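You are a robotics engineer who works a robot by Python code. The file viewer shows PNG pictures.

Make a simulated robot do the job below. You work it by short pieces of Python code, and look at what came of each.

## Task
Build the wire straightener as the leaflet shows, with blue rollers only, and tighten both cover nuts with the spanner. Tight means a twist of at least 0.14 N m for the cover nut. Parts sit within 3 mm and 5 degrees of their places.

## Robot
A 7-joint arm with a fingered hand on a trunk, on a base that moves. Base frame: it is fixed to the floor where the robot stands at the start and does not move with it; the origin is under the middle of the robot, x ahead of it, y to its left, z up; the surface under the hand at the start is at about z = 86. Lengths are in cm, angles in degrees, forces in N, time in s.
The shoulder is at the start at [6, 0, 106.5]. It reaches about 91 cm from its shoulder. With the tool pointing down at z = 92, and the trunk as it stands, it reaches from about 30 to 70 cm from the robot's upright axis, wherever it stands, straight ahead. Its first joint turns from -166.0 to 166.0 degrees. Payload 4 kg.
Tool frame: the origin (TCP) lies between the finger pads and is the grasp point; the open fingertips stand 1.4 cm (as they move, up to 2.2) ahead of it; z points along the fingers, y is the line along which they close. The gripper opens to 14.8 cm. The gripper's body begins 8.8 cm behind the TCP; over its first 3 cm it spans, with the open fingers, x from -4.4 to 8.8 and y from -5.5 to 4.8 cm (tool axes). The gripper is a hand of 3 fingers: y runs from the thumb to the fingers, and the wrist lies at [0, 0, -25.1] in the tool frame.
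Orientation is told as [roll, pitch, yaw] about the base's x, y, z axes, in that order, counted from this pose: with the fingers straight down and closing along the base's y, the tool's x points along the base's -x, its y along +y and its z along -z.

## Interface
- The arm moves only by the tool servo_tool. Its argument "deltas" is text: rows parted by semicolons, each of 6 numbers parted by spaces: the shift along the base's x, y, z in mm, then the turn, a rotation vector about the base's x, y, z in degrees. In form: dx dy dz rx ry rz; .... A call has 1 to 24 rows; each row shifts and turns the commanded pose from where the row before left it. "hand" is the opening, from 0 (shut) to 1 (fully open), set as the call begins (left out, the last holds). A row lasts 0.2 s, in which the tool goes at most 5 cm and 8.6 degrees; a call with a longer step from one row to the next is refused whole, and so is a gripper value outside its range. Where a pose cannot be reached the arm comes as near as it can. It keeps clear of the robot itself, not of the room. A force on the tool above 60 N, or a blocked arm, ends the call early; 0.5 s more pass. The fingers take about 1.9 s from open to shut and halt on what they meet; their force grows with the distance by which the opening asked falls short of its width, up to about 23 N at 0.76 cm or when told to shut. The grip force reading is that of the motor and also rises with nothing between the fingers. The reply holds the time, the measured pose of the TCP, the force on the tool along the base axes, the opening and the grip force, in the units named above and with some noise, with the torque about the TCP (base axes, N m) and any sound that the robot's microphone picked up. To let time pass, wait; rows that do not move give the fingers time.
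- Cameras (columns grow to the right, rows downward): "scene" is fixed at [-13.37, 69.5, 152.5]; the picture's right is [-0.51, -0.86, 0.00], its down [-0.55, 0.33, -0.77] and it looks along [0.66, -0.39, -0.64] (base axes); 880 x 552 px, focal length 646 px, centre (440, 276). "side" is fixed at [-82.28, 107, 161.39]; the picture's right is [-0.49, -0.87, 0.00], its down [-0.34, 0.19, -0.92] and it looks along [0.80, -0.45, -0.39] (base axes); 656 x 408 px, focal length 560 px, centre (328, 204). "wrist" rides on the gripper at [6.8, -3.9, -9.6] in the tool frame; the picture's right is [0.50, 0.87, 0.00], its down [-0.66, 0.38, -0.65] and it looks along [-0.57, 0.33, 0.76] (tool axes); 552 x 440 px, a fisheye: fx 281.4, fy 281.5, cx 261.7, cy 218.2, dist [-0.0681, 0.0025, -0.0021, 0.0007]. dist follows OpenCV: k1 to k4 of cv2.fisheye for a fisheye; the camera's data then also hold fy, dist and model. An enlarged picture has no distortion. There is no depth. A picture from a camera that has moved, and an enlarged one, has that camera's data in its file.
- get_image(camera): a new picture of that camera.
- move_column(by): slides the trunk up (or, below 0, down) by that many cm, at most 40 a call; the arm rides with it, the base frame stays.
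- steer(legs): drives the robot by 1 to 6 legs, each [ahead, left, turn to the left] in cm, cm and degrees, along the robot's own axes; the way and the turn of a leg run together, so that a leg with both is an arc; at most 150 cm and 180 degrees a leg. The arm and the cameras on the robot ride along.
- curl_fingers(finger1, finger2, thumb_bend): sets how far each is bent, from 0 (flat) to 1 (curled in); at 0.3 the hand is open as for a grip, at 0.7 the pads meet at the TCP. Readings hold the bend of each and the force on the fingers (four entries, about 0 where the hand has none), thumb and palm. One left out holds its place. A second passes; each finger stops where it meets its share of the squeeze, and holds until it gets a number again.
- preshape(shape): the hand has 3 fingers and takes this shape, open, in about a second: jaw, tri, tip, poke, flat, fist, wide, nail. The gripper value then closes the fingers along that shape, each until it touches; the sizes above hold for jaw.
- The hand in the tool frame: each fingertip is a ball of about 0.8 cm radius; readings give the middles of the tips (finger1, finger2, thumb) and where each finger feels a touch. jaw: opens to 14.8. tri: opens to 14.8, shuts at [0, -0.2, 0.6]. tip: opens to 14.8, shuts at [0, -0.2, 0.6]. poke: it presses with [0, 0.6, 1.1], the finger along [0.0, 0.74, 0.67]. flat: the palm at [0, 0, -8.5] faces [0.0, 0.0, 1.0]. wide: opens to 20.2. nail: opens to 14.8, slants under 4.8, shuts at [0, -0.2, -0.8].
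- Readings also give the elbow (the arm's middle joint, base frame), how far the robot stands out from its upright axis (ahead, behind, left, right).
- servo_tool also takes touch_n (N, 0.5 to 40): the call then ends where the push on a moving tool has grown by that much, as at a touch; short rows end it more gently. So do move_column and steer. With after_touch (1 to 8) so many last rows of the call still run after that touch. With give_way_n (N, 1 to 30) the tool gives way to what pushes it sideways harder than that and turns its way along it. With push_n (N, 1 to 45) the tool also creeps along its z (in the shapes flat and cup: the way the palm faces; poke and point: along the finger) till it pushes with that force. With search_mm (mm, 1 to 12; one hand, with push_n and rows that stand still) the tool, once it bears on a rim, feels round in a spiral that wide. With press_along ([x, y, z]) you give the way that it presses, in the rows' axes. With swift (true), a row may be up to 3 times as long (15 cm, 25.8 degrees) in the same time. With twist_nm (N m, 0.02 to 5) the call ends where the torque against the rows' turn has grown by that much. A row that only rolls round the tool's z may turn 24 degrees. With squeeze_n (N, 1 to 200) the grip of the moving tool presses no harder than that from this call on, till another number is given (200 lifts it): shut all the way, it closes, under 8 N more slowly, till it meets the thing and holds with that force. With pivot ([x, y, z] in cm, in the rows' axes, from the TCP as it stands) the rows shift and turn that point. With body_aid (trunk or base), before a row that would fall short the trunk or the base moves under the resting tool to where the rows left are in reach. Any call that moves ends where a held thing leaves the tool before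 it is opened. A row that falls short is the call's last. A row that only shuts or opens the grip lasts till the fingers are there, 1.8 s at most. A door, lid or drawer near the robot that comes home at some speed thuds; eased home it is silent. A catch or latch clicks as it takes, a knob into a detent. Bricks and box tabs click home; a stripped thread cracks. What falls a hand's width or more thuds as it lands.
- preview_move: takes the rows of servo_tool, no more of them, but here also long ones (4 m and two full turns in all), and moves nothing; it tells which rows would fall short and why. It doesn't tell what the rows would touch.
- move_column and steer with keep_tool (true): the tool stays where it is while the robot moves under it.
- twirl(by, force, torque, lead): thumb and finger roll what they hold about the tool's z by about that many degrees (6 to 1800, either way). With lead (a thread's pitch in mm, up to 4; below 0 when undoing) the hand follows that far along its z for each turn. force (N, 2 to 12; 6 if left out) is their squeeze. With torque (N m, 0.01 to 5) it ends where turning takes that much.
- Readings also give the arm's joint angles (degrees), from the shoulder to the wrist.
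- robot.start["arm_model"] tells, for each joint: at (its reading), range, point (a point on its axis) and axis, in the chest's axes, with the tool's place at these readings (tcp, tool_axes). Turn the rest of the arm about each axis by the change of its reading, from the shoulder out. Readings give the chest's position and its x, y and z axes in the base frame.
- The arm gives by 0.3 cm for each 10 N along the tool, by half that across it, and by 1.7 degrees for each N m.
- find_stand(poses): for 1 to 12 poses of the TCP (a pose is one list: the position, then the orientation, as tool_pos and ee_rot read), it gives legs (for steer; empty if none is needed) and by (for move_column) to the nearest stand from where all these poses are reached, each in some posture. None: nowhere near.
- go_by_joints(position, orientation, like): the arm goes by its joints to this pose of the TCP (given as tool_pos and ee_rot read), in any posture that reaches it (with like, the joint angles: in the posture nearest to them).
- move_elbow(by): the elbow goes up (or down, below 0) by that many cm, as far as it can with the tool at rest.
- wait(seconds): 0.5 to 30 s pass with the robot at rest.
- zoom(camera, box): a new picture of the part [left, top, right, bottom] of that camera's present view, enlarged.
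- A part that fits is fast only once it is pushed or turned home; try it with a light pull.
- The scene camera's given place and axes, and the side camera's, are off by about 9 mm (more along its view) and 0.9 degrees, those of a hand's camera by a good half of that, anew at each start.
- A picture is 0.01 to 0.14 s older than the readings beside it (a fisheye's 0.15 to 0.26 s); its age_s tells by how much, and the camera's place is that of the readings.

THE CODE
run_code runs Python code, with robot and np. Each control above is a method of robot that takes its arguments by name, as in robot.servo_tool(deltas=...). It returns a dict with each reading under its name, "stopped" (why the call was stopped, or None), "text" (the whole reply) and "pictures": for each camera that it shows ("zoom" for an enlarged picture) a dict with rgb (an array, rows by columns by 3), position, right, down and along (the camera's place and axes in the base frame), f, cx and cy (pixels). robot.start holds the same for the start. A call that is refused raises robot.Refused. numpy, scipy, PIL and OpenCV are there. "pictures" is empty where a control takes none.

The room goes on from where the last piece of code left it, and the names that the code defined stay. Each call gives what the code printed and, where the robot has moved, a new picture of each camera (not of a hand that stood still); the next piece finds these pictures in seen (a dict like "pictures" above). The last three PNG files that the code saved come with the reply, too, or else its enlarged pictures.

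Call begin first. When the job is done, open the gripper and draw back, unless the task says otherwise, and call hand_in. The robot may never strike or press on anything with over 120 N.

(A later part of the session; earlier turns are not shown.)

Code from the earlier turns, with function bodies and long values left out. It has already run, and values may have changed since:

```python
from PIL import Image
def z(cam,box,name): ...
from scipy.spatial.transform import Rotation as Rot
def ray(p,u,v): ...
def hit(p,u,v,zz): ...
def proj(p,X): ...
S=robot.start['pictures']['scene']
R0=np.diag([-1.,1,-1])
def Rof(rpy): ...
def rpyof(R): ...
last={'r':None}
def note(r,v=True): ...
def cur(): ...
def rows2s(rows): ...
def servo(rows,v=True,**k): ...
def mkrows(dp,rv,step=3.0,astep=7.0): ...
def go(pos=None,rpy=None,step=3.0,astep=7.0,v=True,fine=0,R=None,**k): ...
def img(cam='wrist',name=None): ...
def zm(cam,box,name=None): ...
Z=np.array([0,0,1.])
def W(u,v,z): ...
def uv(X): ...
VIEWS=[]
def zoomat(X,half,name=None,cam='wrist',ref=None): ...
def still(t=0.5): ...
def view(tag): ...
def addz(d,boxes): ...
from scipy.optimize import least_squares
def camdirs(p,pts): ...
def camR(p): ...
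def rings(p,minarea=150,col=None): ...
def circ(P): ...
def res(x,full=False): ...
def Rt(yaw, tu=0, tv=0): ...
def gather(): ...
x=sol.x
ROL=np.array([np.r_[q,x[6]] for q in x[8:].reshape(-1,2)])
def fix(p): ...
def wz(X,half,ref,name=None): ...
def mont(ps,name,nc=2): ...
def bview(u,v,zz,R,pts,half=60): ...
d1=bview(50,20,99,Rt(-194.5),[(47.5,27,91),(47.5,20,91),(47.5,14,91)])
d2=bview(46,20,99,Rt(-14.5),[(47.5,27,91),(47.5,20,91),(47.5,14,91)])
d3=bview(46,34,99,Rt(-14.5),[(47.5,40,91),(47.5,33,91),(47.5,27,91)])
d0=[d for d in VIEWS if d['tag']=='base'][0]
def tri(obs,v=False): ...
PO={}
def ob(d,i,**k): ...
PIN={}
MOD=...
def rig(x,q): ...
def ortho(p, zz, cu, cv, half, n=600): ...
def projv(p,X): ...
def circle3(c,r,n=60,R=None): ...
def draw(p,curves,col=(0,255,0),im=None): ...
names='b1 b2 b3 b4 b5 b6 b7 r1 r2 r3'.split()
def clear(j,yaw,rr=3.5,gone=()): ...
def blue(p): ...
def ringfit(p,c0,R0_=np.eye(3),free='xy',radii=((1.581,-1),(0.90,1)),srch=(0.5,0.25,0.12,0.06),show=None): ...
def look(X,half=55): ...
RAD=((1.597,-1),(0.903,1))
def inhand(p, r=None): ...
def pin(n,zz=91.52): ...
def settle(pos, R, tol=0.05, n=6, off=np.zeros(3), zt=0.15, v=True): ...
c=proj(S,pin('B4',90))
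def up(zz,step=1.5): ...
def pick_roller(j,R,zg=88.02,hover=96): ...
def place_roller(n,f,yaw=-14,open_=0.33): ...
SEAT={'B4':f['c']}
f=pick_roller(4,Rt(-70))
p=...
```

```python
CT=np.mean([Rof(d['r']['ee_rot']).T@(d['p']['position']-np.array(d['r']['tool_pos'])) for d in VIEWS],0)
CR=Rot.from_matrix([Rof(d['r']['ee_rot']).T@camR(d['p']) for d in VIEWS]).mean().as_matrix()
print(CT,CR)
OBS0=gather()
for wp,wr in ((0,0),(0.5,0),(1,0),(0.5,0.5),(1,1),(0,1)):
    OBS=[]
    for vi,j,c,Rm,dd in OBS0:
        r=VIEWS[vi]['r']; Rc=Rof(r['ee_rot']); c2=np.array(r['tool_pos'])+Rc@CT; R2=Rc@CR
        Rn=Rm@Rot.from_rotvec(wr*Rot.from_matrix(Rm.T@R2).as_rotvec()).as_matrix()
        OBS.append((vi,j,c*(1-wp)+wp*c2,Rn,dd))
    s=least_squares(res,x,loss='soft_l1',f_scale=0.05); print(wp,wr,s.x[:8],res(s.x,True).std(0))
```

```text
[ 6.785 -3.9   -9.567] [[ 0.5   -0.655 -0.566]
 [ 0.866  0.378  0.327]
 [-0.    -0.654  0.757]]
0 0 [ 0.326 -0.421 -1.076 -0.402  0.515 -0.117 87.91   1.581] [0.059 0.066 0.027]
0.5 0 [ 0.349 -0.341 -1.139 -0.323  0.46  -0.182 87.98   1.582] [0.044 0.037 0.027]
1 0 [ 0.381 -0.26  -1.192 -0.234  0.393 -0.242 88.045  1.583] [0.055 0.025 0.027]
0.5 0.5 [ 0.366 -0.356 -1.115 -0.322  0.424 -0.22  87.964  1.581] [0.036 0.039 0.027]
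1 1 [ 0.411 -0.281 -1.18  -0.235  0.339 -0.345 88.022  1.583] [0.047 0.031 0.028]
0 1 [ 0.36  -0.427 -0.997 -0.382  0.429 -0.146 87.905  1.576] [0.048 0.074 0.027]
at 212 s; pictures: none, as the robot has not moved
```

```python
WP=0.7
def blend(c,Rm,r):
    Rc=Rof(r['ee_rot']); c2=np.array(r['tool_pos'])+Rc@CT; R2=Rc@CR
    return c*(1-WP)+WP*c2, Rm@Rot.from_rotvec(WP*Rot.from_matrix(Rm.T@R2).as_rotvec()).as_matrix()
OBS=[(vi,j,*blend(c,Rm,VIEWS[vi]['r']),dd) for vi,j,c,Rm,dd in OBS0]
s=least_squares(res,x,loss='soft_l1',f_scale=0.05); x=s.x; print(x[:8],res(x,True).std(0))
CAL=x[:6].copy(); ROL=np.array([np.r_[q,x[6]] for q in x[8:].reshape(-1,2)])
def fix(p,r=None,raw=None):
    if p.get('fixed') and raw is None: return p
    r=r or last['r']; raw=raw or p
    c,Rm=blend(raw['position'],camR(raw),r)
    q=dict(p); Rn=Rm@Rot.from_rotvec(CAL[3:6],degrees=True).as_matrix()
    q['position']=c+Rm@CAL[:3]; q['right'],q['down'],q['along']=Rn.T; q['fixed']=True
    q['Rtool']=Rm@CR.T; q['ptool']=c-q['Rtool']@CT
    return q
for d in (d0,d1,d2,d3):
    for p in d['z']: p.update(fix(p,d['r'],d['p']))
for n in sorted(PO):
    X,e=tri(PO[n]); PIN[n]=X; print(n,uv(X),e)
s=least_squares(lambda x:np.concatenate([rig(x,MOD[n])-PIN[n][:2] for n in MOD]),[39,37,16]); BP=s.x; print(BP,s.fun.std())
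def inhand(p,r=None):
    pos,Rc=p['ptool'],p['Rtool']
    f=ringfit(p,pos+Rc@np.array([0,0,0.0]),R0_=Rc@R0,free='xy',radii=RAD,srch=(0.5,0.25))
    if f is None: return None
    f=ringfit(p,f['c'],R0_=f['R'],free='all',radii=RAD,srch=(0.3,0.2,0.1,0.06),show='h.png')
    f['ct']=Rc.T@(f['c']-pos); f['nt']=Rc.T@f['R'][:,2]
    return f
p=look(cur()[0],60); f=inhand(p); print(f['ct'],f['nt'])
place_roller('B3',f)
```

```text
[ 0.38  -0.328 -1.136 -0.286  0.401 -0.274 87.984  1.582] [0.036 0.032 0.027]
B1 [49.393 34.811 91.605] [0.04, 0.037, 0.077]
B2 [49.481 28.806 91.628] [0.032, 0.006, 0.082, 0.075, 0.075, 0.061]
B3 [49.574 22.803 91.579] [0.035, 0.01, 0.03, 0.027, 0.083]
B4 [49.654 16.778 91.561] [0.03, 0.031, 0.011, 0.005, 0.021]
DL [45.537 39.239 90.348] [0.055, 0.055]
DR [49.632 12.251 90.182] [0.044, 0.021, 0.028]
F1 [45.561 31.759 91.595] [0.06, 0.073, 0.066]
F2 [45.624 25.774 91.61 ] [0.007, 0.051, 0.06, 0.078]
F3 [45.706 19.756 91.581] [0.027, 0.027]
SL [49.33  39.281 92.584] [0.058, 0.058]
SR [45.795 12.24  92.541] [0.057, 0.041, 0.026]
cBL [52.074 41.698 88.861] [0.0, 0.0]
cBR [52.391  9.901 88.865] [0.041, 0.041]
cFL [42.736 41.601 88.903] [0.049, 0.049]
cFR [43.039  9.769 88.814] [0.05, 0.048, 0.057]
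[38.959 37.547 16.141] 0.017989009010508813
[-0.049  0.064 -0.115] [-0.004 -0.012 -1.   ]
in hand [-0.054  0.054 -0.097] [-0.001 -0.011 -1.   ]
settled err [0.051 0.032 0.075] rot [-0.2, 0.2, -14.1] n 5
t 223.6 pos [41.61, 35.18, 90.83] rot [-0.3, 0.2, -14.1] F [0.41, 0.15, 0.11] T [0.01, 0.01, 0.0] gap 3.49 gf 11.7 
top at 90.94495685232782
B3 seat [ 0.052 -0.098  0.126] [-0.006 -0.002  1.   ]
at 228 s; pictures: scene, wrist, side, h.png, b.png
```

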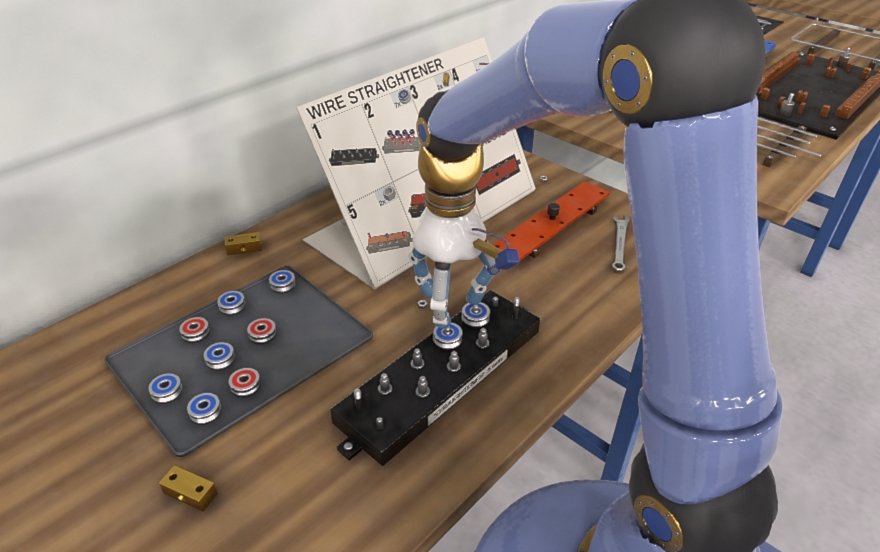

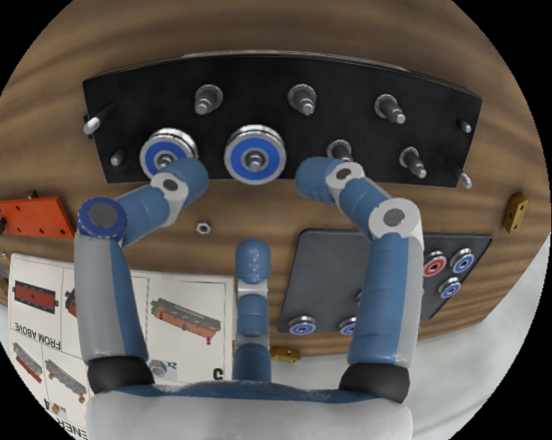

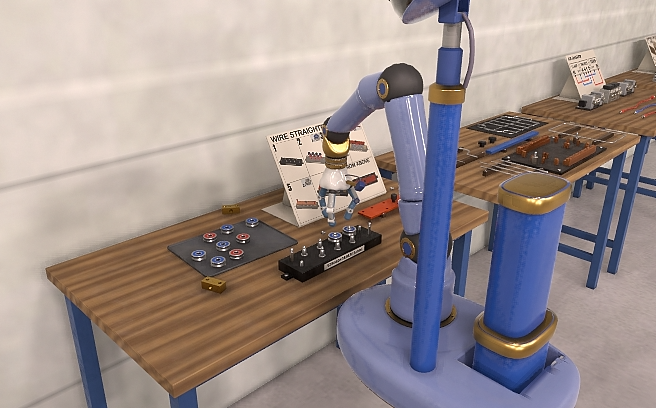

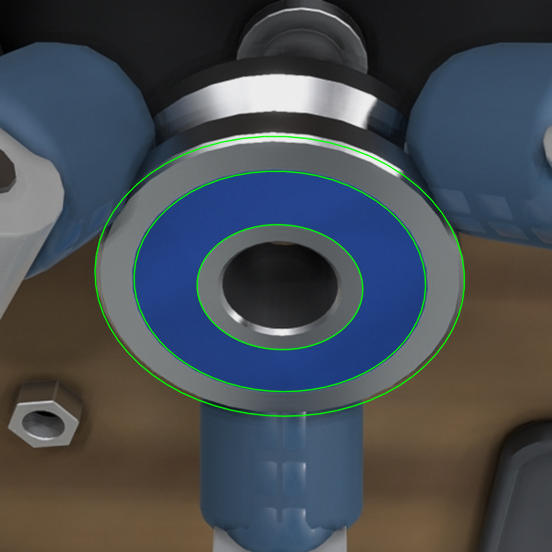

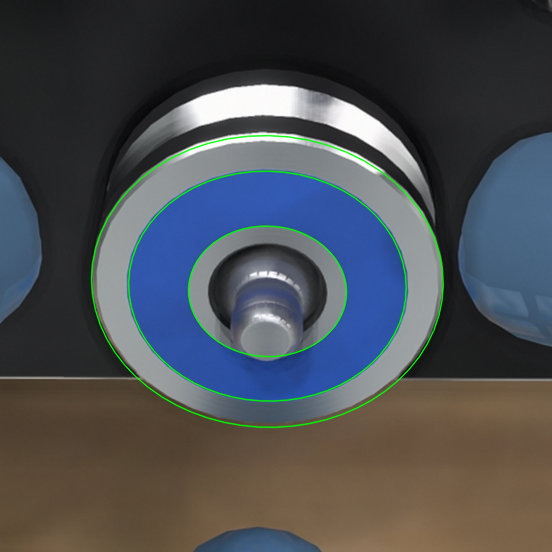

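```python
up(100)
go(W(39,38,103),R=Rt(-14.5))
still(0.6); ref=img('wrist'); p=wz(W(30,38,86),75,ref)
Image.fromarray(ortho(fix(ref),86,32,38,12)).save('a.png')
print(uv(p['position']))
def prev(pos,R):
    p,Rc=cur(); rv=Rot.from_matrix(R@Rc.T).as_rotvec(degrees=True)
    t=robot.preview_move(deltas=rows2s([list((np.asarray(pos)-p)*10)+list(rv)]))['text']; return t.split('\n')[0][:110]
for j in (5,6):
    for tu in (4,6,8,10,12):
        print(names[j],tu,prev(np.r_[ROL[j][:2],88.2],Rt(-74.5,tu)),'|',prev(np.r_[ROL[j][:2],92],Rt(-74.5,tu)))
```

```text
t 230.4 pos [27.6, 47.0, 102.9] rot [0.1, -0.4, -14.2] F [0.3, -0.4, -0.1] T [0.02, 0.01, 0.02] gap 4.84 gf 0.2 
[ 30.239  38.258 113.013]
b6 4 every row is in reach | would fall short: row 1 (row 1: the arm is stretched; short by 0.8 cm and 1.0 degrees; the last pose is in rea
b6 6 every row is in reach | every row is in reach
b6 8 every row is in reach | every row is in reach
b6 10 every row is in reach | every row is in reach
b6 12 every row is in reach | every row is in reach
b7 4 would fall short: row 1 (row 1: the arm is stretched; short by 1.9 cm and 3.0 degrees; no clear posture reache | would fall short: row 1 (row 1: the arm is stretched; short by 2.3 cm and 3.0 degrees; no clear posture reache
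b7 6 would fall short: row 1 (row 1: the arm is stretched; short by 0.8 cm and 1.0 degrees; no clear posture reache | would fall short: row 1 (row 1: the arm is stretched; short by 1.4 cm and 2.0 degrees; no clear posture reache
b7 8 every row is in reach | would fall short: row 1 (row 1: the arm is stretched; short by 0.4 cm and 0.0 degrees; the last pose is in rea
b7 10 every row is in reach | every row is in reach
b7 12 every row is in reach | every row is in reach
at 231 s; pictures: scene, wrist, side, a.png
```

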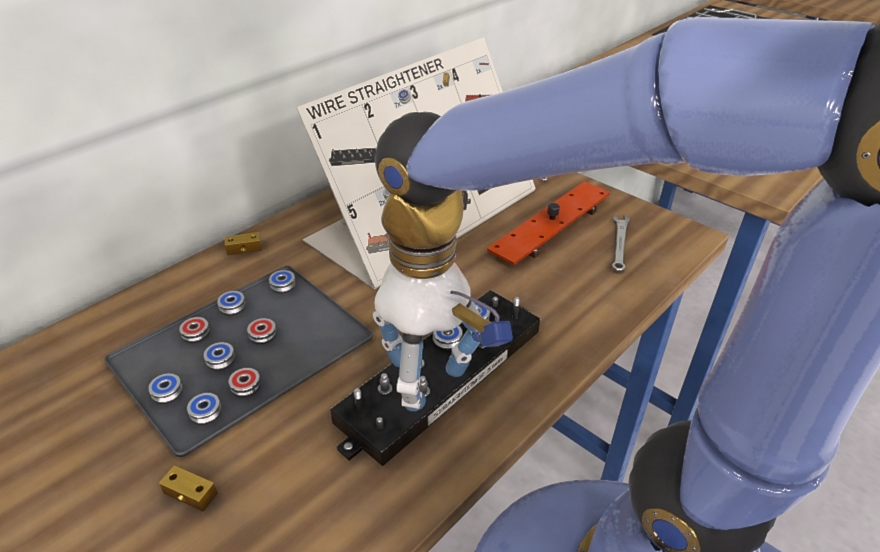

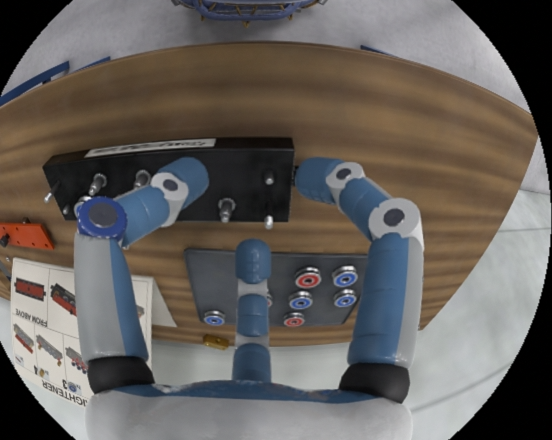

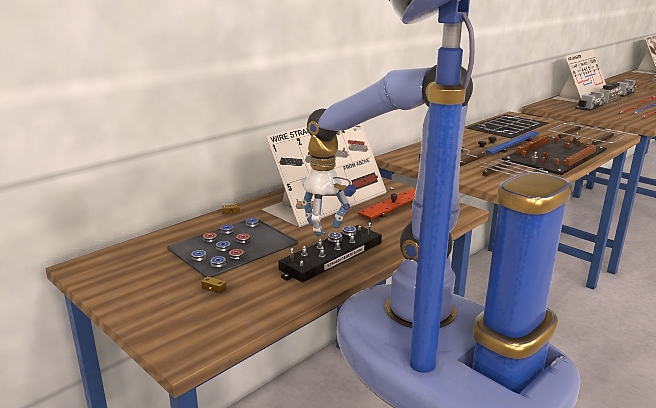

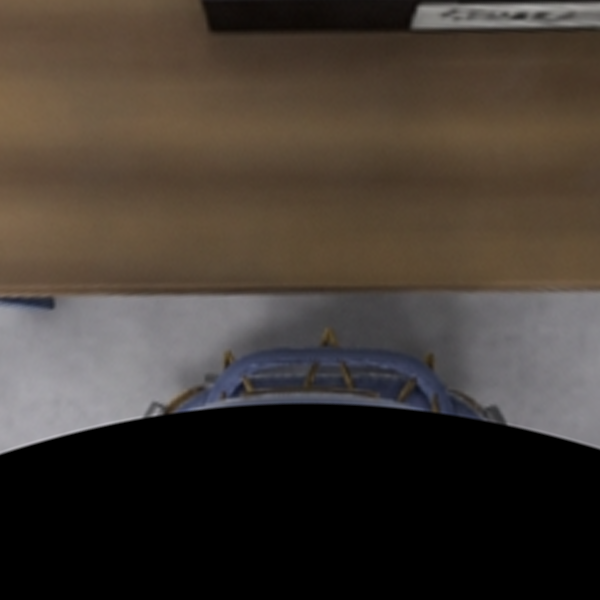

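```python
r=note(robot.steer(legs=[[2.3,0,0]])); print(r['robot x, y, heading'],uv(r['chest position']))
go(W(39,38,103),R=Rt(-14.5))
still(0.6); ref=img('wrist')
Image.fromarray(ortho(fix(ref),86,32,38,12)).save('a.png')
for j in (5,6):
    for tu in (0,2,4,6):
        print(names[j],tu,prev(np.r_[ROL[j][:2],88.2],Rt(-74.5,tu)),'|',prev(np.r_[ROL[j][:2],92],Rt(-74.5,tu)))
go(pin('B3',95),R=Rt(-14))
for n in ('B3','B4'):
    p=look(pin(n,90.8),55)
    g=ringfit(p,pin(n,90.8),radii=RAD,srch=(0.4,0.2)); g=ringfit(p,g['c'],free='all',radii=RAD,srch=(0.2,0.1,0.06)); print(n,'seat',g['c']-pin(n,90.8),g['R'][:,2],g['n'])
```

```text
t 232.0 pos [29.87, 47.67, 102.81] rot [0.0, -0.3, -14.2] F [0.4, -0.4, 0.8] T [-0.01, 0.0, -0.02] gap 4.84 gf 0.0 
[-1.86, 34.63, 15.1] [  7.471  34.011 106.43 ]
t 232.7 pos [27.43, 46.99, 103.21] rot [0.3, -0.1, -14.7] F [-0.2, 0.5, 0.9] T [-0.03, -0.01, -0.05] gap 4.84 gf 0.1 
b6 0 every row is in reach | every row is in reach
b6 2 every row is in reach | every row is in reach
b6 4 every row is in reach | every row is in reach
b6 6 every row is in reach | every row is in reach
b7 0 would fall short: row 1 (row 1: the arm is stretched; short by 1.2 cm and 1.0 degrees; no clear posture reache | would fall short: row 1 (row 1: the arm is stretched; short by 1.7 cm and 2.0 degrees; no clear posture reache
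b7 2 every row is in reach | would fall short: row 1 (row 1: the arm is stretched; short by 0.8 cm and 1.0 degrees; the last pose is in rea
b7 4 every row is in reach | every row is in reach
b7 6 every row is in reach | every row is in reach
t 235.3 pos [41.83, 35.21, 94.74] rot [-0.3, 0.2, -13.6] F [0.1, -0.2, 0.6] T [0.03, 0.02, 0.0] gap 4.84 gf 0.1 
B3 seat [0.021 0.054 0.113] [-0.004 -0.001  1.   ] 178
B4 seat [-0.062  0.049  0.229] [ 0.001 -0.009  1.   ] 92
at 236 s; pictures: scene, wrist, side, a.png
```

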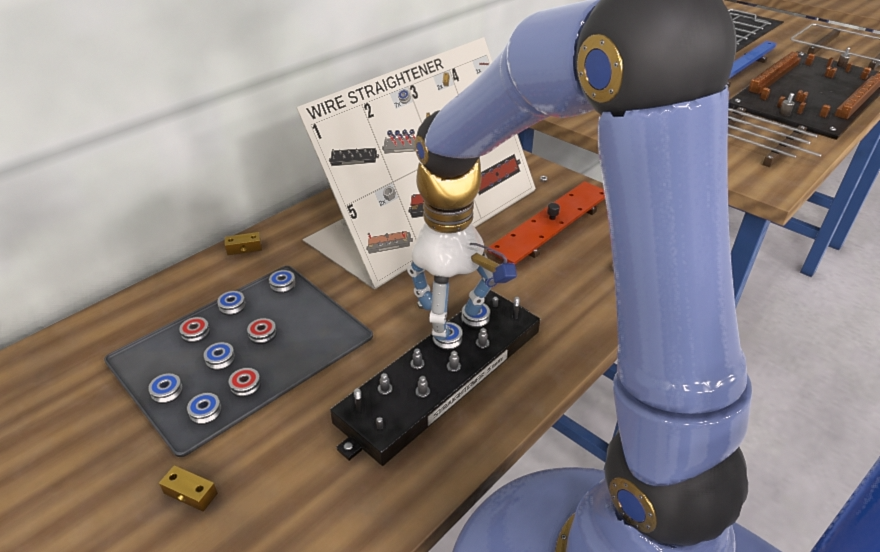

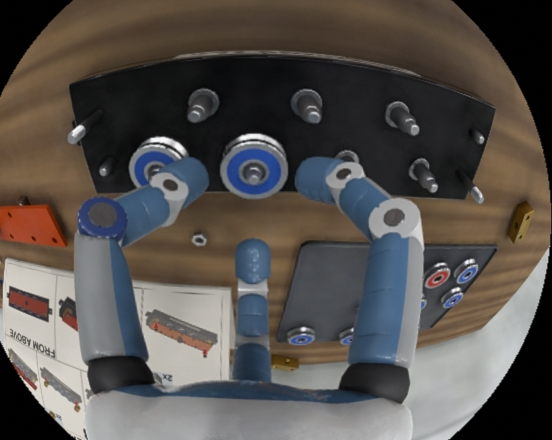

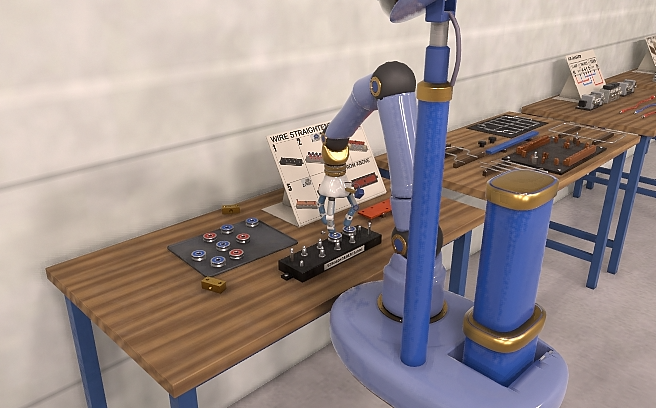

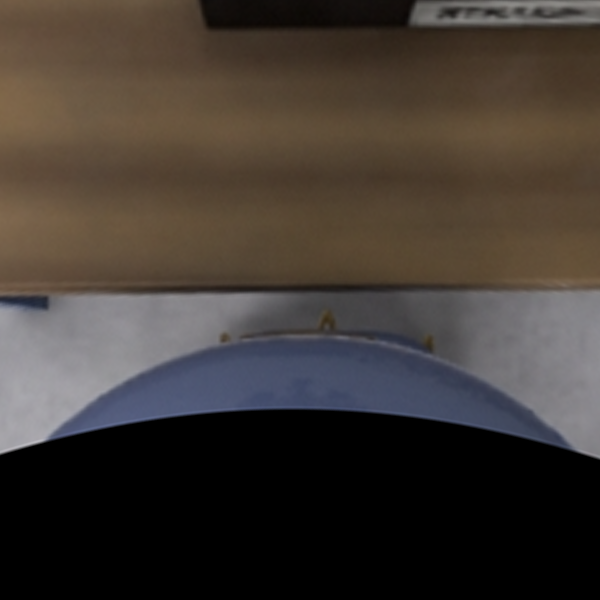

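```python
f=pick_roller(5,Rt(-74,2),zg=88.1,hover=94)
place_roller('B2',f)
```

```text
t 240.7 pos [68.06, 49.87, 90.85] rot [2.6, 0.0, -74.2] F [0.3, -0.4, -0.3] T [0.01, 0.02, 0.0] gap 5.02 gf 0.1 
found [-0.01   0.061  0.   ] 180
settled err [-0.068  0.014 -0.09 ] rot [1.8, -0.1, -74.1] n 1
t 244.2 pos [68.26, 49.98, 88.07] rot [1.8, -0.1, -74.1] F [0.0, 0.1, -0.2] T [0.03, 0.0, -0.01] gap 5.02 gf 0.1 
t 246.6 pos [68.26, 49.98, 88.03] rot [1.7, -0.2, -74.1] F [-0.13, -0.2, 0.14] T [-0.01, 0.04, 0.0] gap 3.47 gf 8.7 
[6.9, 6.9, 0.0, 0.0, 7.4, 0.0]
in hand [0.015 0.256 0.04 ] [-0.001  0.032 -0.999] 180 0.003253835061058863
in hand [0.007 0.303 0.042] [ 0.002  0.042 -0.999]
settled err [ 0.015 -0.007  0.123] rot [1.6, 0.1, -14.1] n 4
t 261.1 pos [39.96, 40.74, 90.86] rot [1.6, 0.1, -14.1] F [0.18, -0.33, -0.33] T [0.0, 0.03, -0.02] gap 3.48 gf 12.4 
top at 90.82706811928247
B2 seat [ 0.06   0.1   -0.032] [-0.006 -0.001  1.   ]
at 265 s; pictures: scene, wrist, side, a.png, h.png, b.png
```

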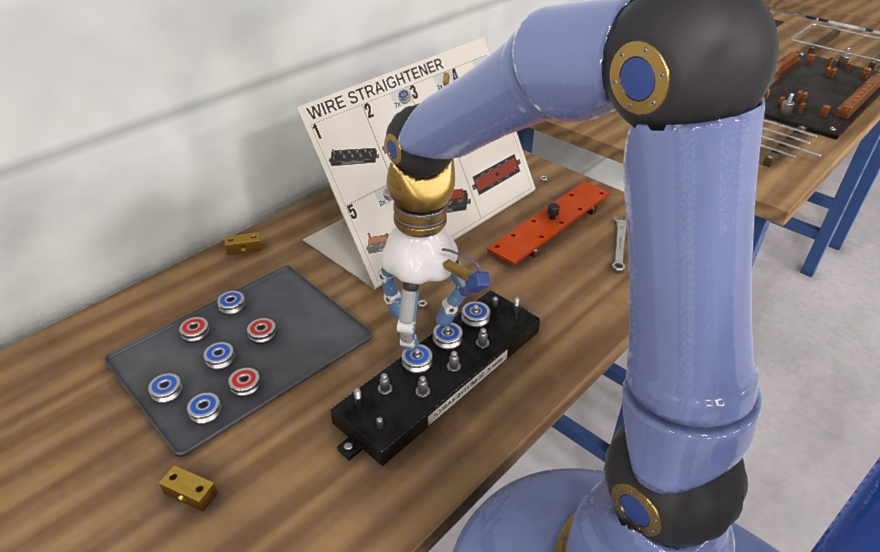

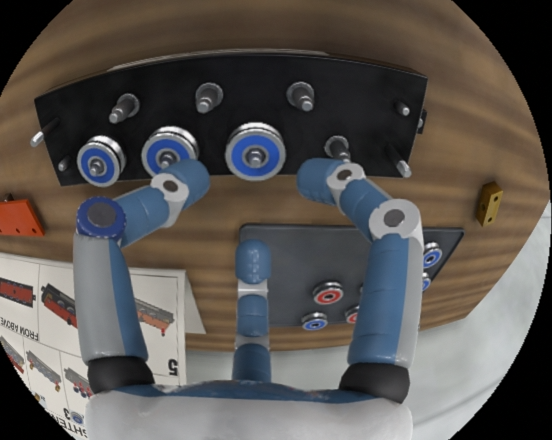

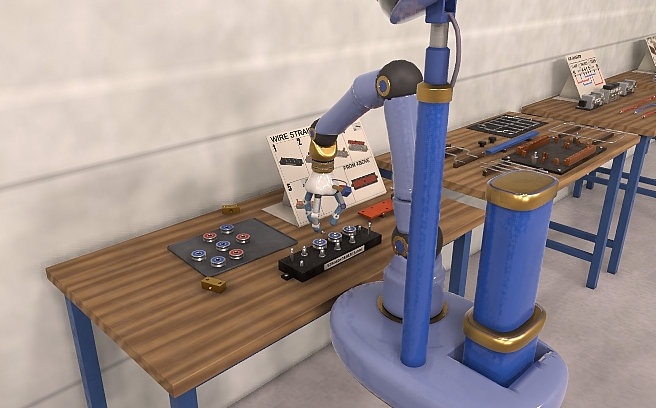

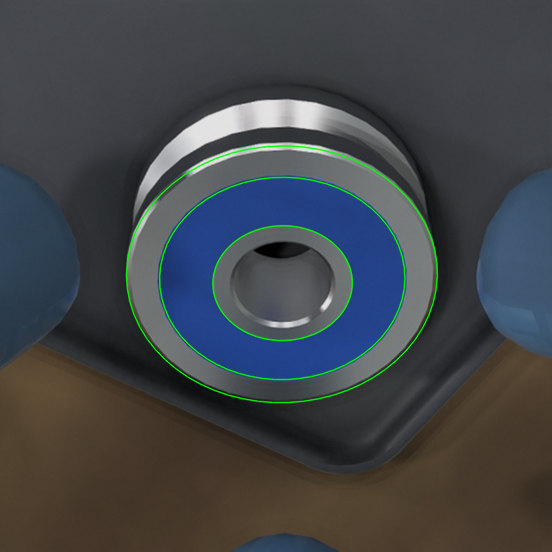

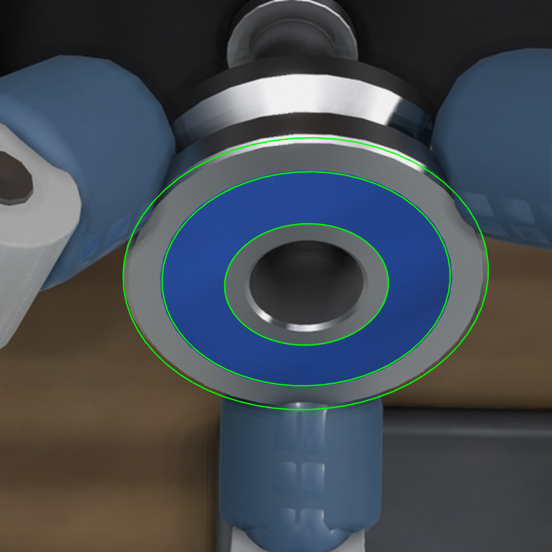

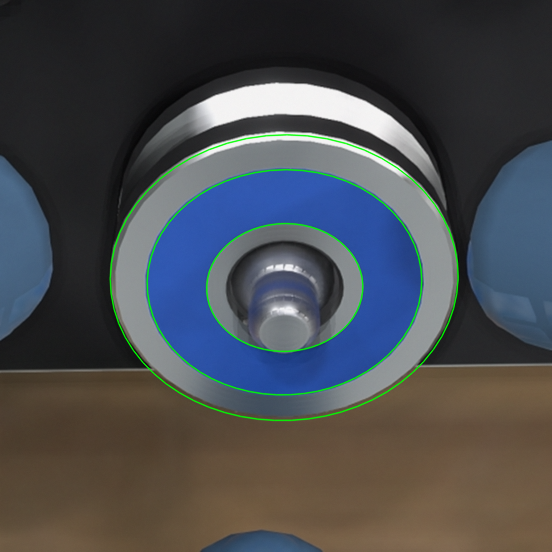

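```python
f=pick_roller(6,Rt(-74,4.5),zg=88.18,hover=93)
place_roller('B1',f)
```

```text
t 270.2 pos [67.3, 58.51, 90.48] rot [4.6, -0.1, -73.9] F [-0.2, 0.2, -0.9] T [0.01, -0.02, 0.04] gap 5.29 gf 0.0 
found [0.022 0.16  0.   ] 180
settled err [-0.013  0.006 -0.12 ] rot [4.6, -0.1, -73.9] n 2
t 274.0 pos [67.22, 58.59, 88.12] rot [4.6, -0.1, -73.9] F [0.3, -0.1, 0.8] T [0.01, 0.06, 0.03] gap 5.3 gf 0.1 
t 276.7 pos [67.29, 58.56, 87.98] rot [4.5, -0.1, -73.9] F [-0.03, 0.21, 0.16] T [0.02, 0.01, 0.01] gap 3.58 gf 12.1 
[10.2, 10.3, 0.0, 0.0, 10.5, 0.0]
in hand [-0.102  0.087  0.081] [-0.003  0.067 -0.998] 180 0.0031878912946569637
in hand [-0.108  0.084  0.075] [-0.001  0.06  -0.998]
settled err [-0.023 -0.016  0.015] rot [3.7, -0.3, -14.1] n 1
t 289.9 pos [38.2, 46.7, 90.85] rot [3.7, -0.3, -14.1] F [-0.15, 1.61, -0.06] T [-0.01, 0.01, 0.0] gap 3.56 gf 12.0 
top at 90.77495130843099
B1 seat [ 0.011 -0.079  0.029] [-0.006  0.     1.   ]
at 294 s; pictures: scene, wrist, side, a.png, h.png, b.png
```

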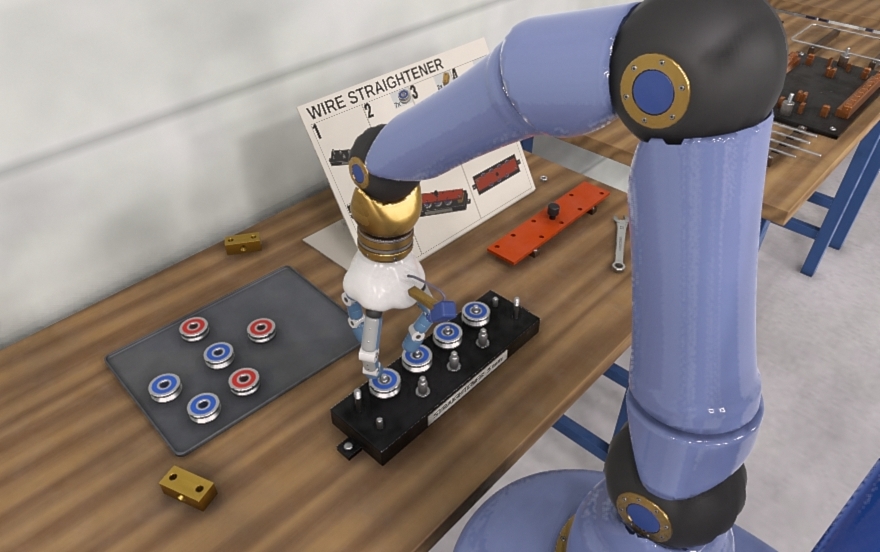

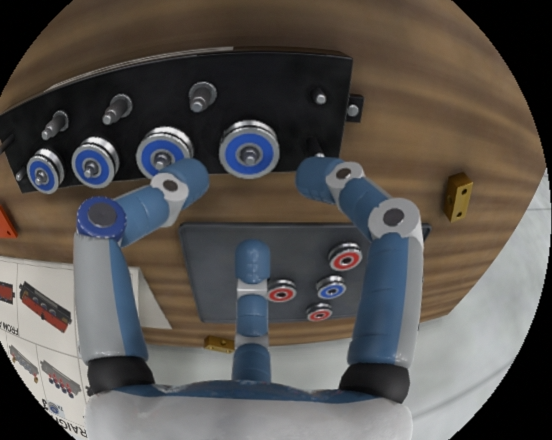

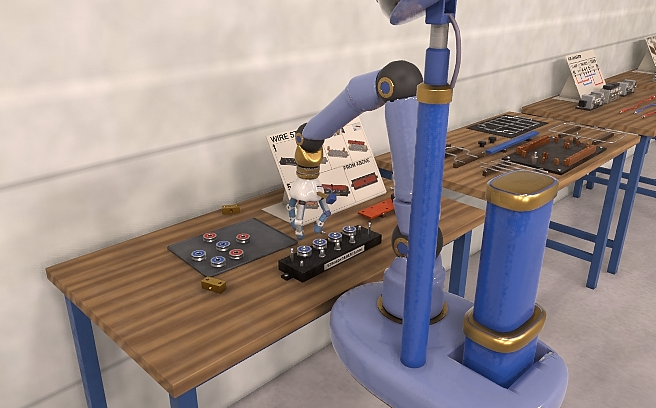

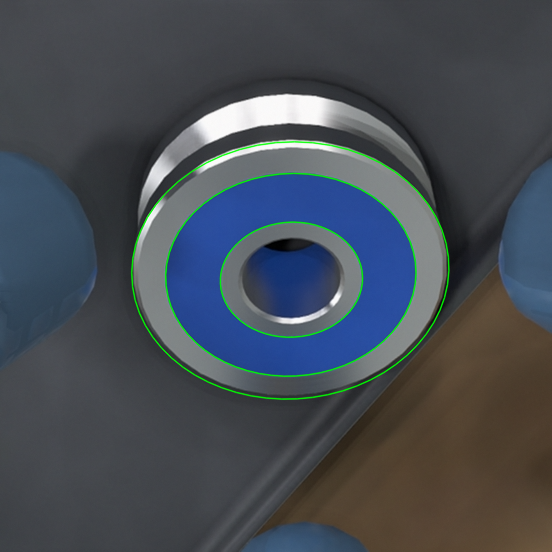

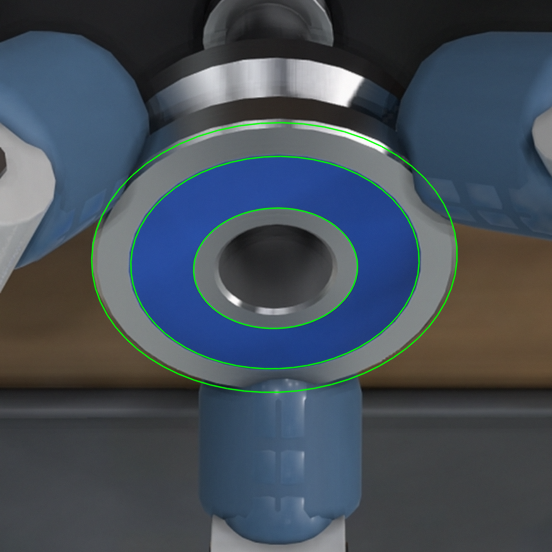

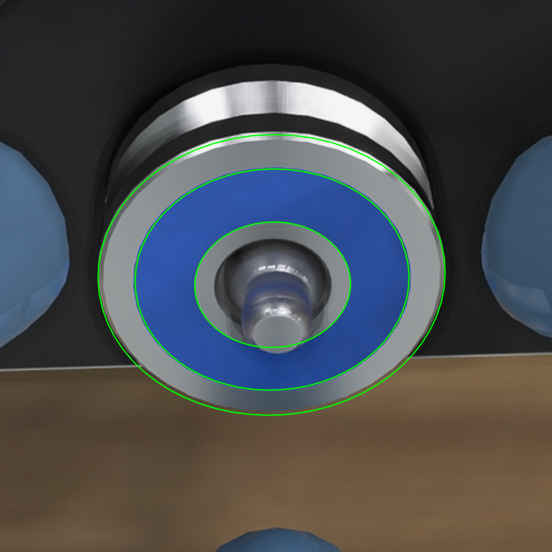

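```python
f=pick_roller(1,Rt(-44),zg=88.08)
place_roller('F3',f,yaw=-13.9,open_=0.31)
```

```text
t 297.5 pos [48.66, 67.58, 90.76] rot [0.2, 0.0, -44.0] F [-0.7, -0.9, 0.4] T [0.04, 0.04, -0.02] gap 5.22 gf 0.0 
found [ 0.068 -0.009  0.   ] 180
settled err [-0.081  0.027 -0.06 ] rot [0.2, 0.0, -44.0] n 2
t 302.0 pos [48.91, 67.77, 88.07] rot [0.2, 0.0, -44.0] F [-0.2, 1.2, -0.4] T [0.02, 0.0, 0.02] gap 5.22 gf 0.0 
t 304.4 pos [48.95, 67.8, 88.05] rot [0.2, 0.1, -44.0] F [0.01, -0.19, 0.28] T [-0.01, 0.03, 0.02] gap 3.6 gf 8.5 
[7.2, 7.5, 0.1, 0.0, 7.3, 0.0]
in hand [-0.056  0.007  0.029] [ 0.004  0.002 -1.   ] 180 0.003057579701295887
in hand [-0.064  0.048  0.028] [ 0.004  0.002 -1.   ]
settled err [ 0.042  0.015 -0.041] rot [-0.1, 0.0, -14.1] n 1
t 317.3 pos [38.69, 31.27, 90.81] rot [-0.1, 0.0, -14.1] F [0.34, -0.25, 0.44] T [0.02, -0.03, -0.02] gap 3.55 gf 12.3 
top at 90.78136022389626
F3 seat [-0.042  0.085  0.   ] [-0.005 -0.001  1.   ]
at 321 s; pictures: scene, wrist, side, a.png, h.png, b.png
```

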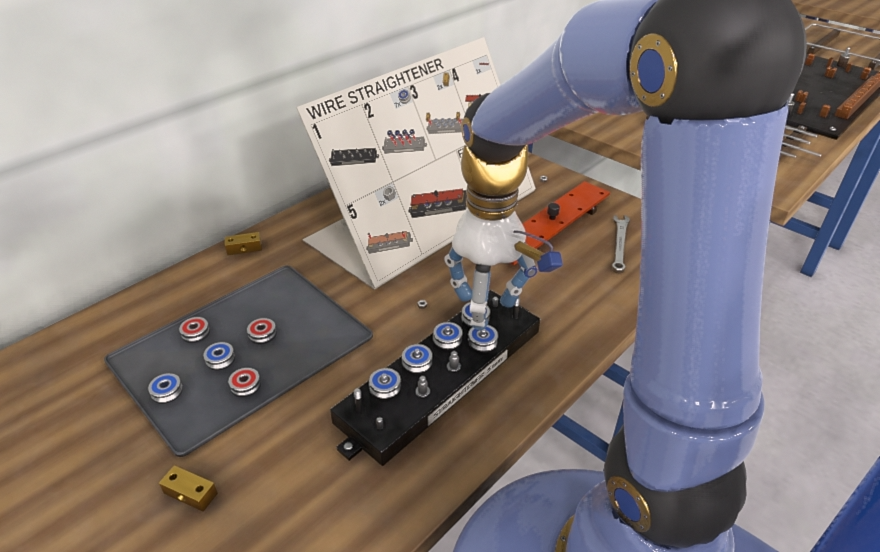

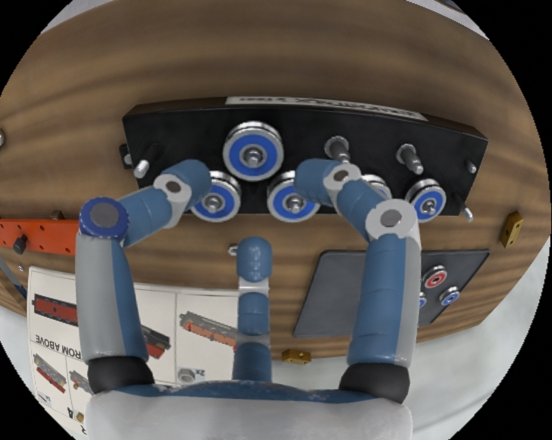

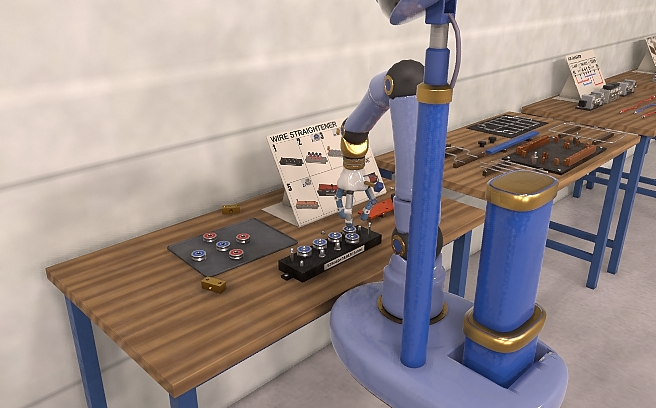

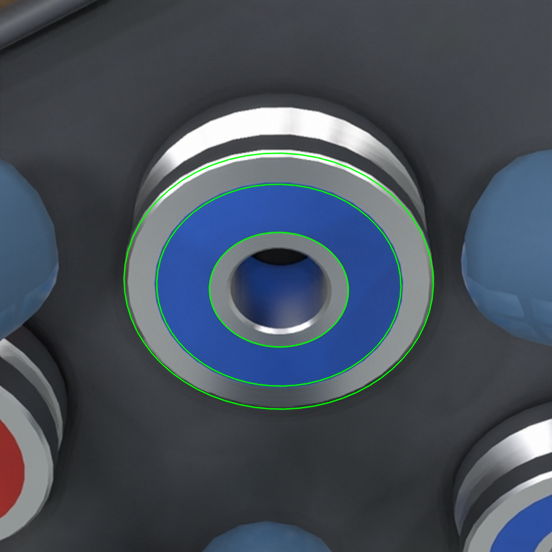

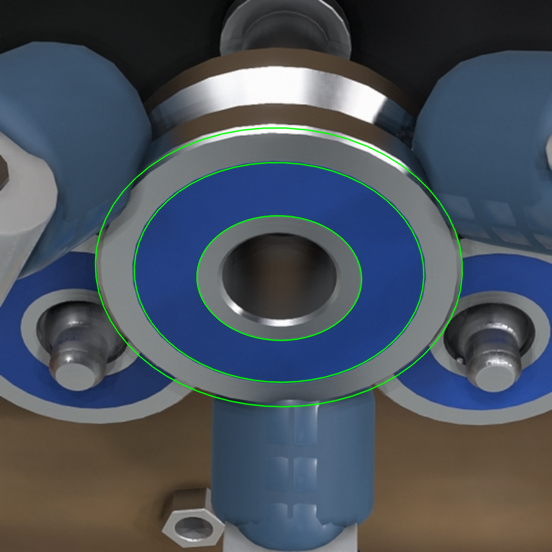

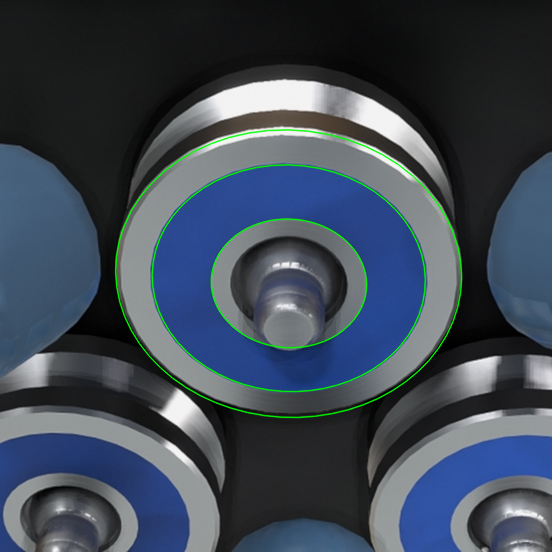

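```python
f=pick_roller(0,Rt(-44),zg=88.08)
place_roller('F2',f,yaw=-13.9,open_=0.31)
f=pick_roller(2,Rt(-44),zg=88.08)
place_roller('F1',f,yaw=-13.9,open_=0.31)
```

```text
t 326.5 pos [55.0, 71.31, 90.59] rot [0.2, -0.1, -44.1] F [-0.3, 0.6, 0.4] T [-0.02, 0.02, -0.01] gap 5.15 gf 0.0 
found [-0.022  0.094  0.   ] 180
settled err [-0.01  -0.043  0.05 ] rot [-0.4, -0.1, -44.1] n 1
t 329.6 pos [55.0, 71.17, 88.28] rot [-0.3, -0.1, -44.1] F [0.1, -1.3, 1.3] T [0.04, -0.03, -0.01] gap 5.14 gf 0.1 
t 331.9 pos [54.97, 71.28, 88.08] rot [-0.4, -0.2, -44.2] F [0.1, -0.2, 0.16] T [0.01, -0.01, -0.04] gap 3.55 gf 12.0 
[9.3, 10.9, 0.0, 0.1, 11.1, 0.0]
in hand [-0.069 -0.085  0.135] [-0.006 -0.025 -1.   ] 180 0.003299718121645978
in hand [-0.062 -0.047  0.116] [-0.005 -0.012 -1.   ]
settled err [-0.041  0.076 -0.048] rot [-1.7, -0.4, -13.6] n 5
t 348.1 pos [37.04, 37.09, 90.94] rot [-1.6, -0.4, -13.6] F [0.58, 0.33, -0.27] T [-0.01, -0.02, -0.01] gap 3.64 gf 11.9 
top at 90.80755742503226
F2 seat [-0.045  0.09   0.059] [-0.006 -0.002  1.   ]
t 356.6 pos [57.17, 63.23, 90.72] rot [0.3, -0.4, -44.0] F [-1.2, -0.3, 0.0] T [-0.04, -0.04, 0.03] gap 5.13 gf 0.1 
found [0.07  0.088 0.   ] 180
settled err [-0.045  0.05   0.1  ] rot [0.1, 0.2, -44.1] n 0
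t 359.2 pos [57.27, 63.26, 88.11] rot [0.1, 0.2, -44.1] F [0.6, 0.1, 0.5] T [-0.01, 0.0, 0.03] gap 5.13 gf 0.0 
t 361.5 pos [57.26, 63.26, 88.08] rot [0.1, 0.2, -44.1] F [0.14, 0.12, 0.24] T [0.04, 0.0, -0.03] gap 3.64 gf 12.3 
[10.9, 9.7, 0.1, 0.0, 10.2, 0.0]
in hand [ 0.082 -0.139  0.083] [ 0.004  0.003 -1.   ] 180 0.0026797824561865524
in hand [ 0.086 -0.141  0.078] [ 0.005  0.003 -1.   ]
settled err [ 0.03  -0.038 -0.037] rot [-0.1, 0.1, -13.9] n 1
t 373.6 pos [35.54, 43.06, 90.94] rot [-0.1, 0.1, -13.9] F [-0.28, -0.21, -0.21] T [0.01, 0.0, 0.03] gap 3.78 gf 11.9 
top at 90.85718421017243
F1 seat [ 0.074 -0.004 -0.017] [-0.006 -0.001  1.   ]
at 378 s; pictures: scene, wrist, side, a.png, h.png, b.png
```

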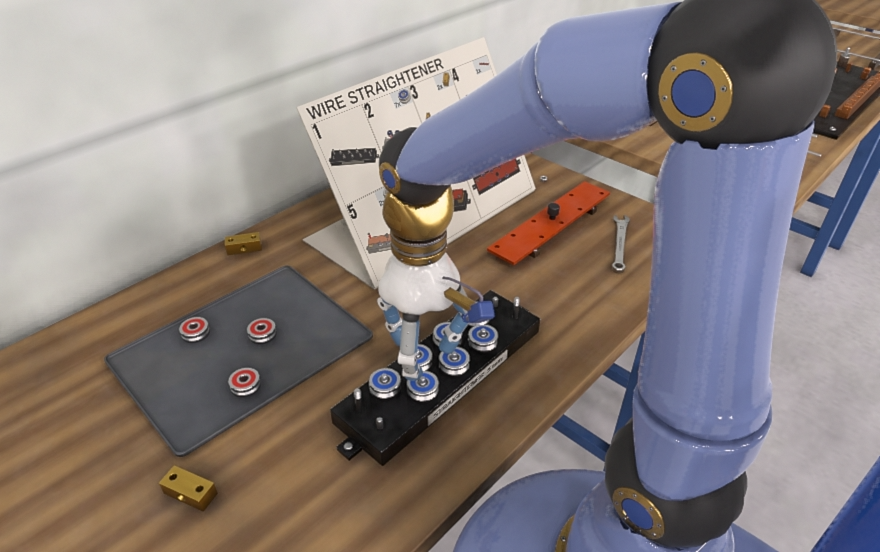

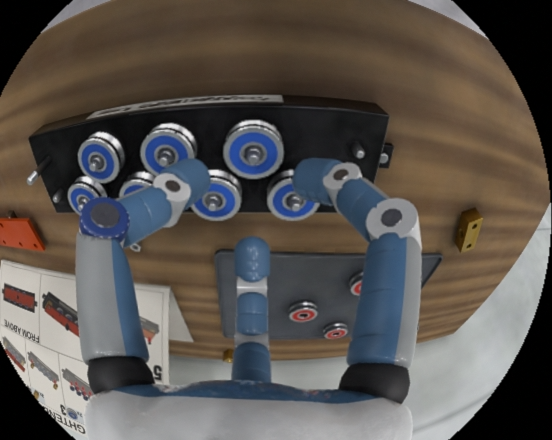

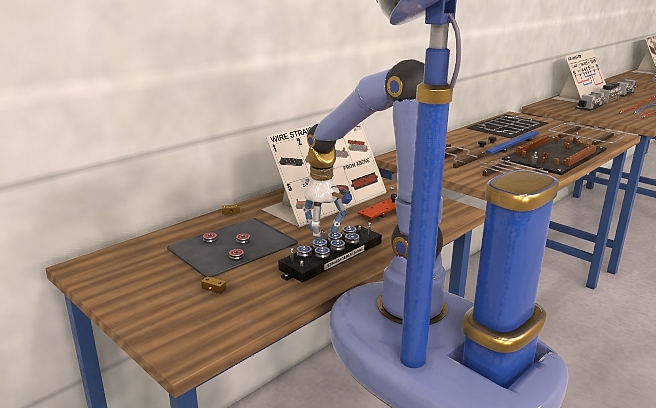

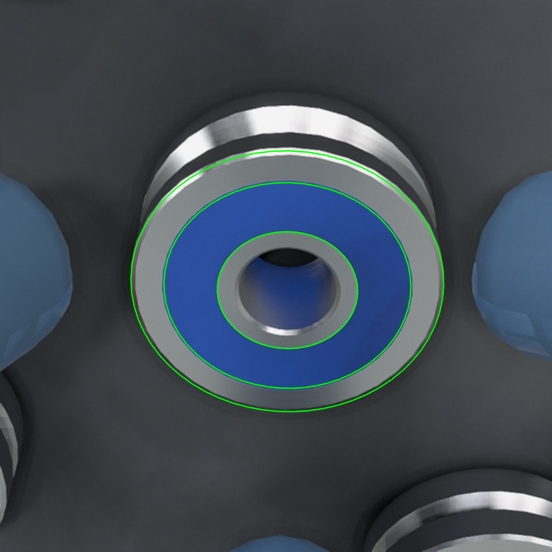

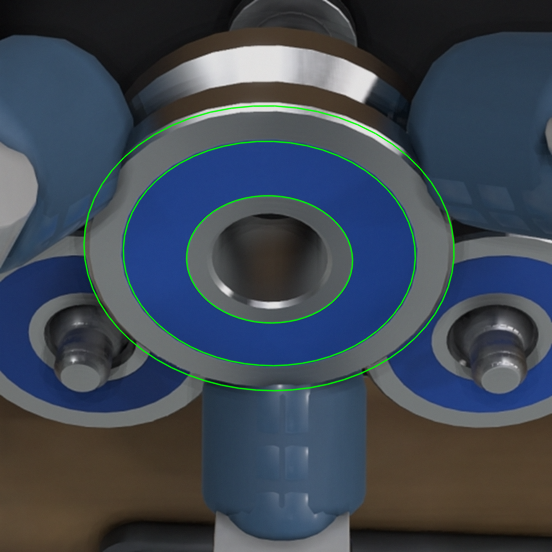

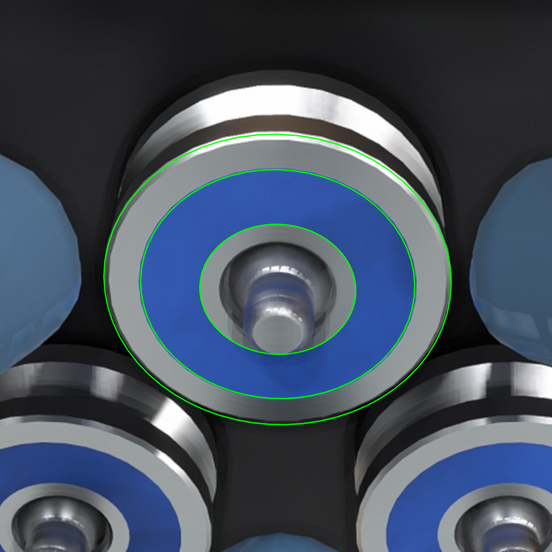

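```python
G1=W(55.5,59.6,87.5)
servo([[0]*6],hand=0.7,v=False)
ps=[]
for (u,v,zz,yaw) in [(54,59.6,94,-14.5),(55.5,57,93,60),(55.5,62,93,-110)]:
    if yaw==-110: go(W(u,v,97),R=Rt(-20),v=False)
    go(W(u,v,97),R=Rt(yaw),v=False); go(W(u,v,zz),R=Rt(yaw))
    ps.append(look(G1,55)); up(97)
mont(ps,'a.png',3); GV=ps
```

```text
t 382.1 pos [36.24, 71.85, 93.9] rot [0.2, -0.1, -14.2] F [0.2, 0.3, 0.2] T [-0.02, 0.03, -0.01] gap 10.27 gf 0.1 
t 386.9 pos [38.37, 69.92, 92.97] rot [-0.3, -0.2, 60.0] F [0.1, -0.3, -0.4] T [0.0, -0.01, 0.01] gap 10.27 gf 0.1 
t 395.1 pos [36.81, 74.51, 93.08] rot [0.3, -0.1, -109.9] F [0.6, -0.5, 0.2] T [0.02, -0.03, -0.03] gap 10.27 gf 0.0
at 397 s; pictures: scene, wrist, side, a.png
```

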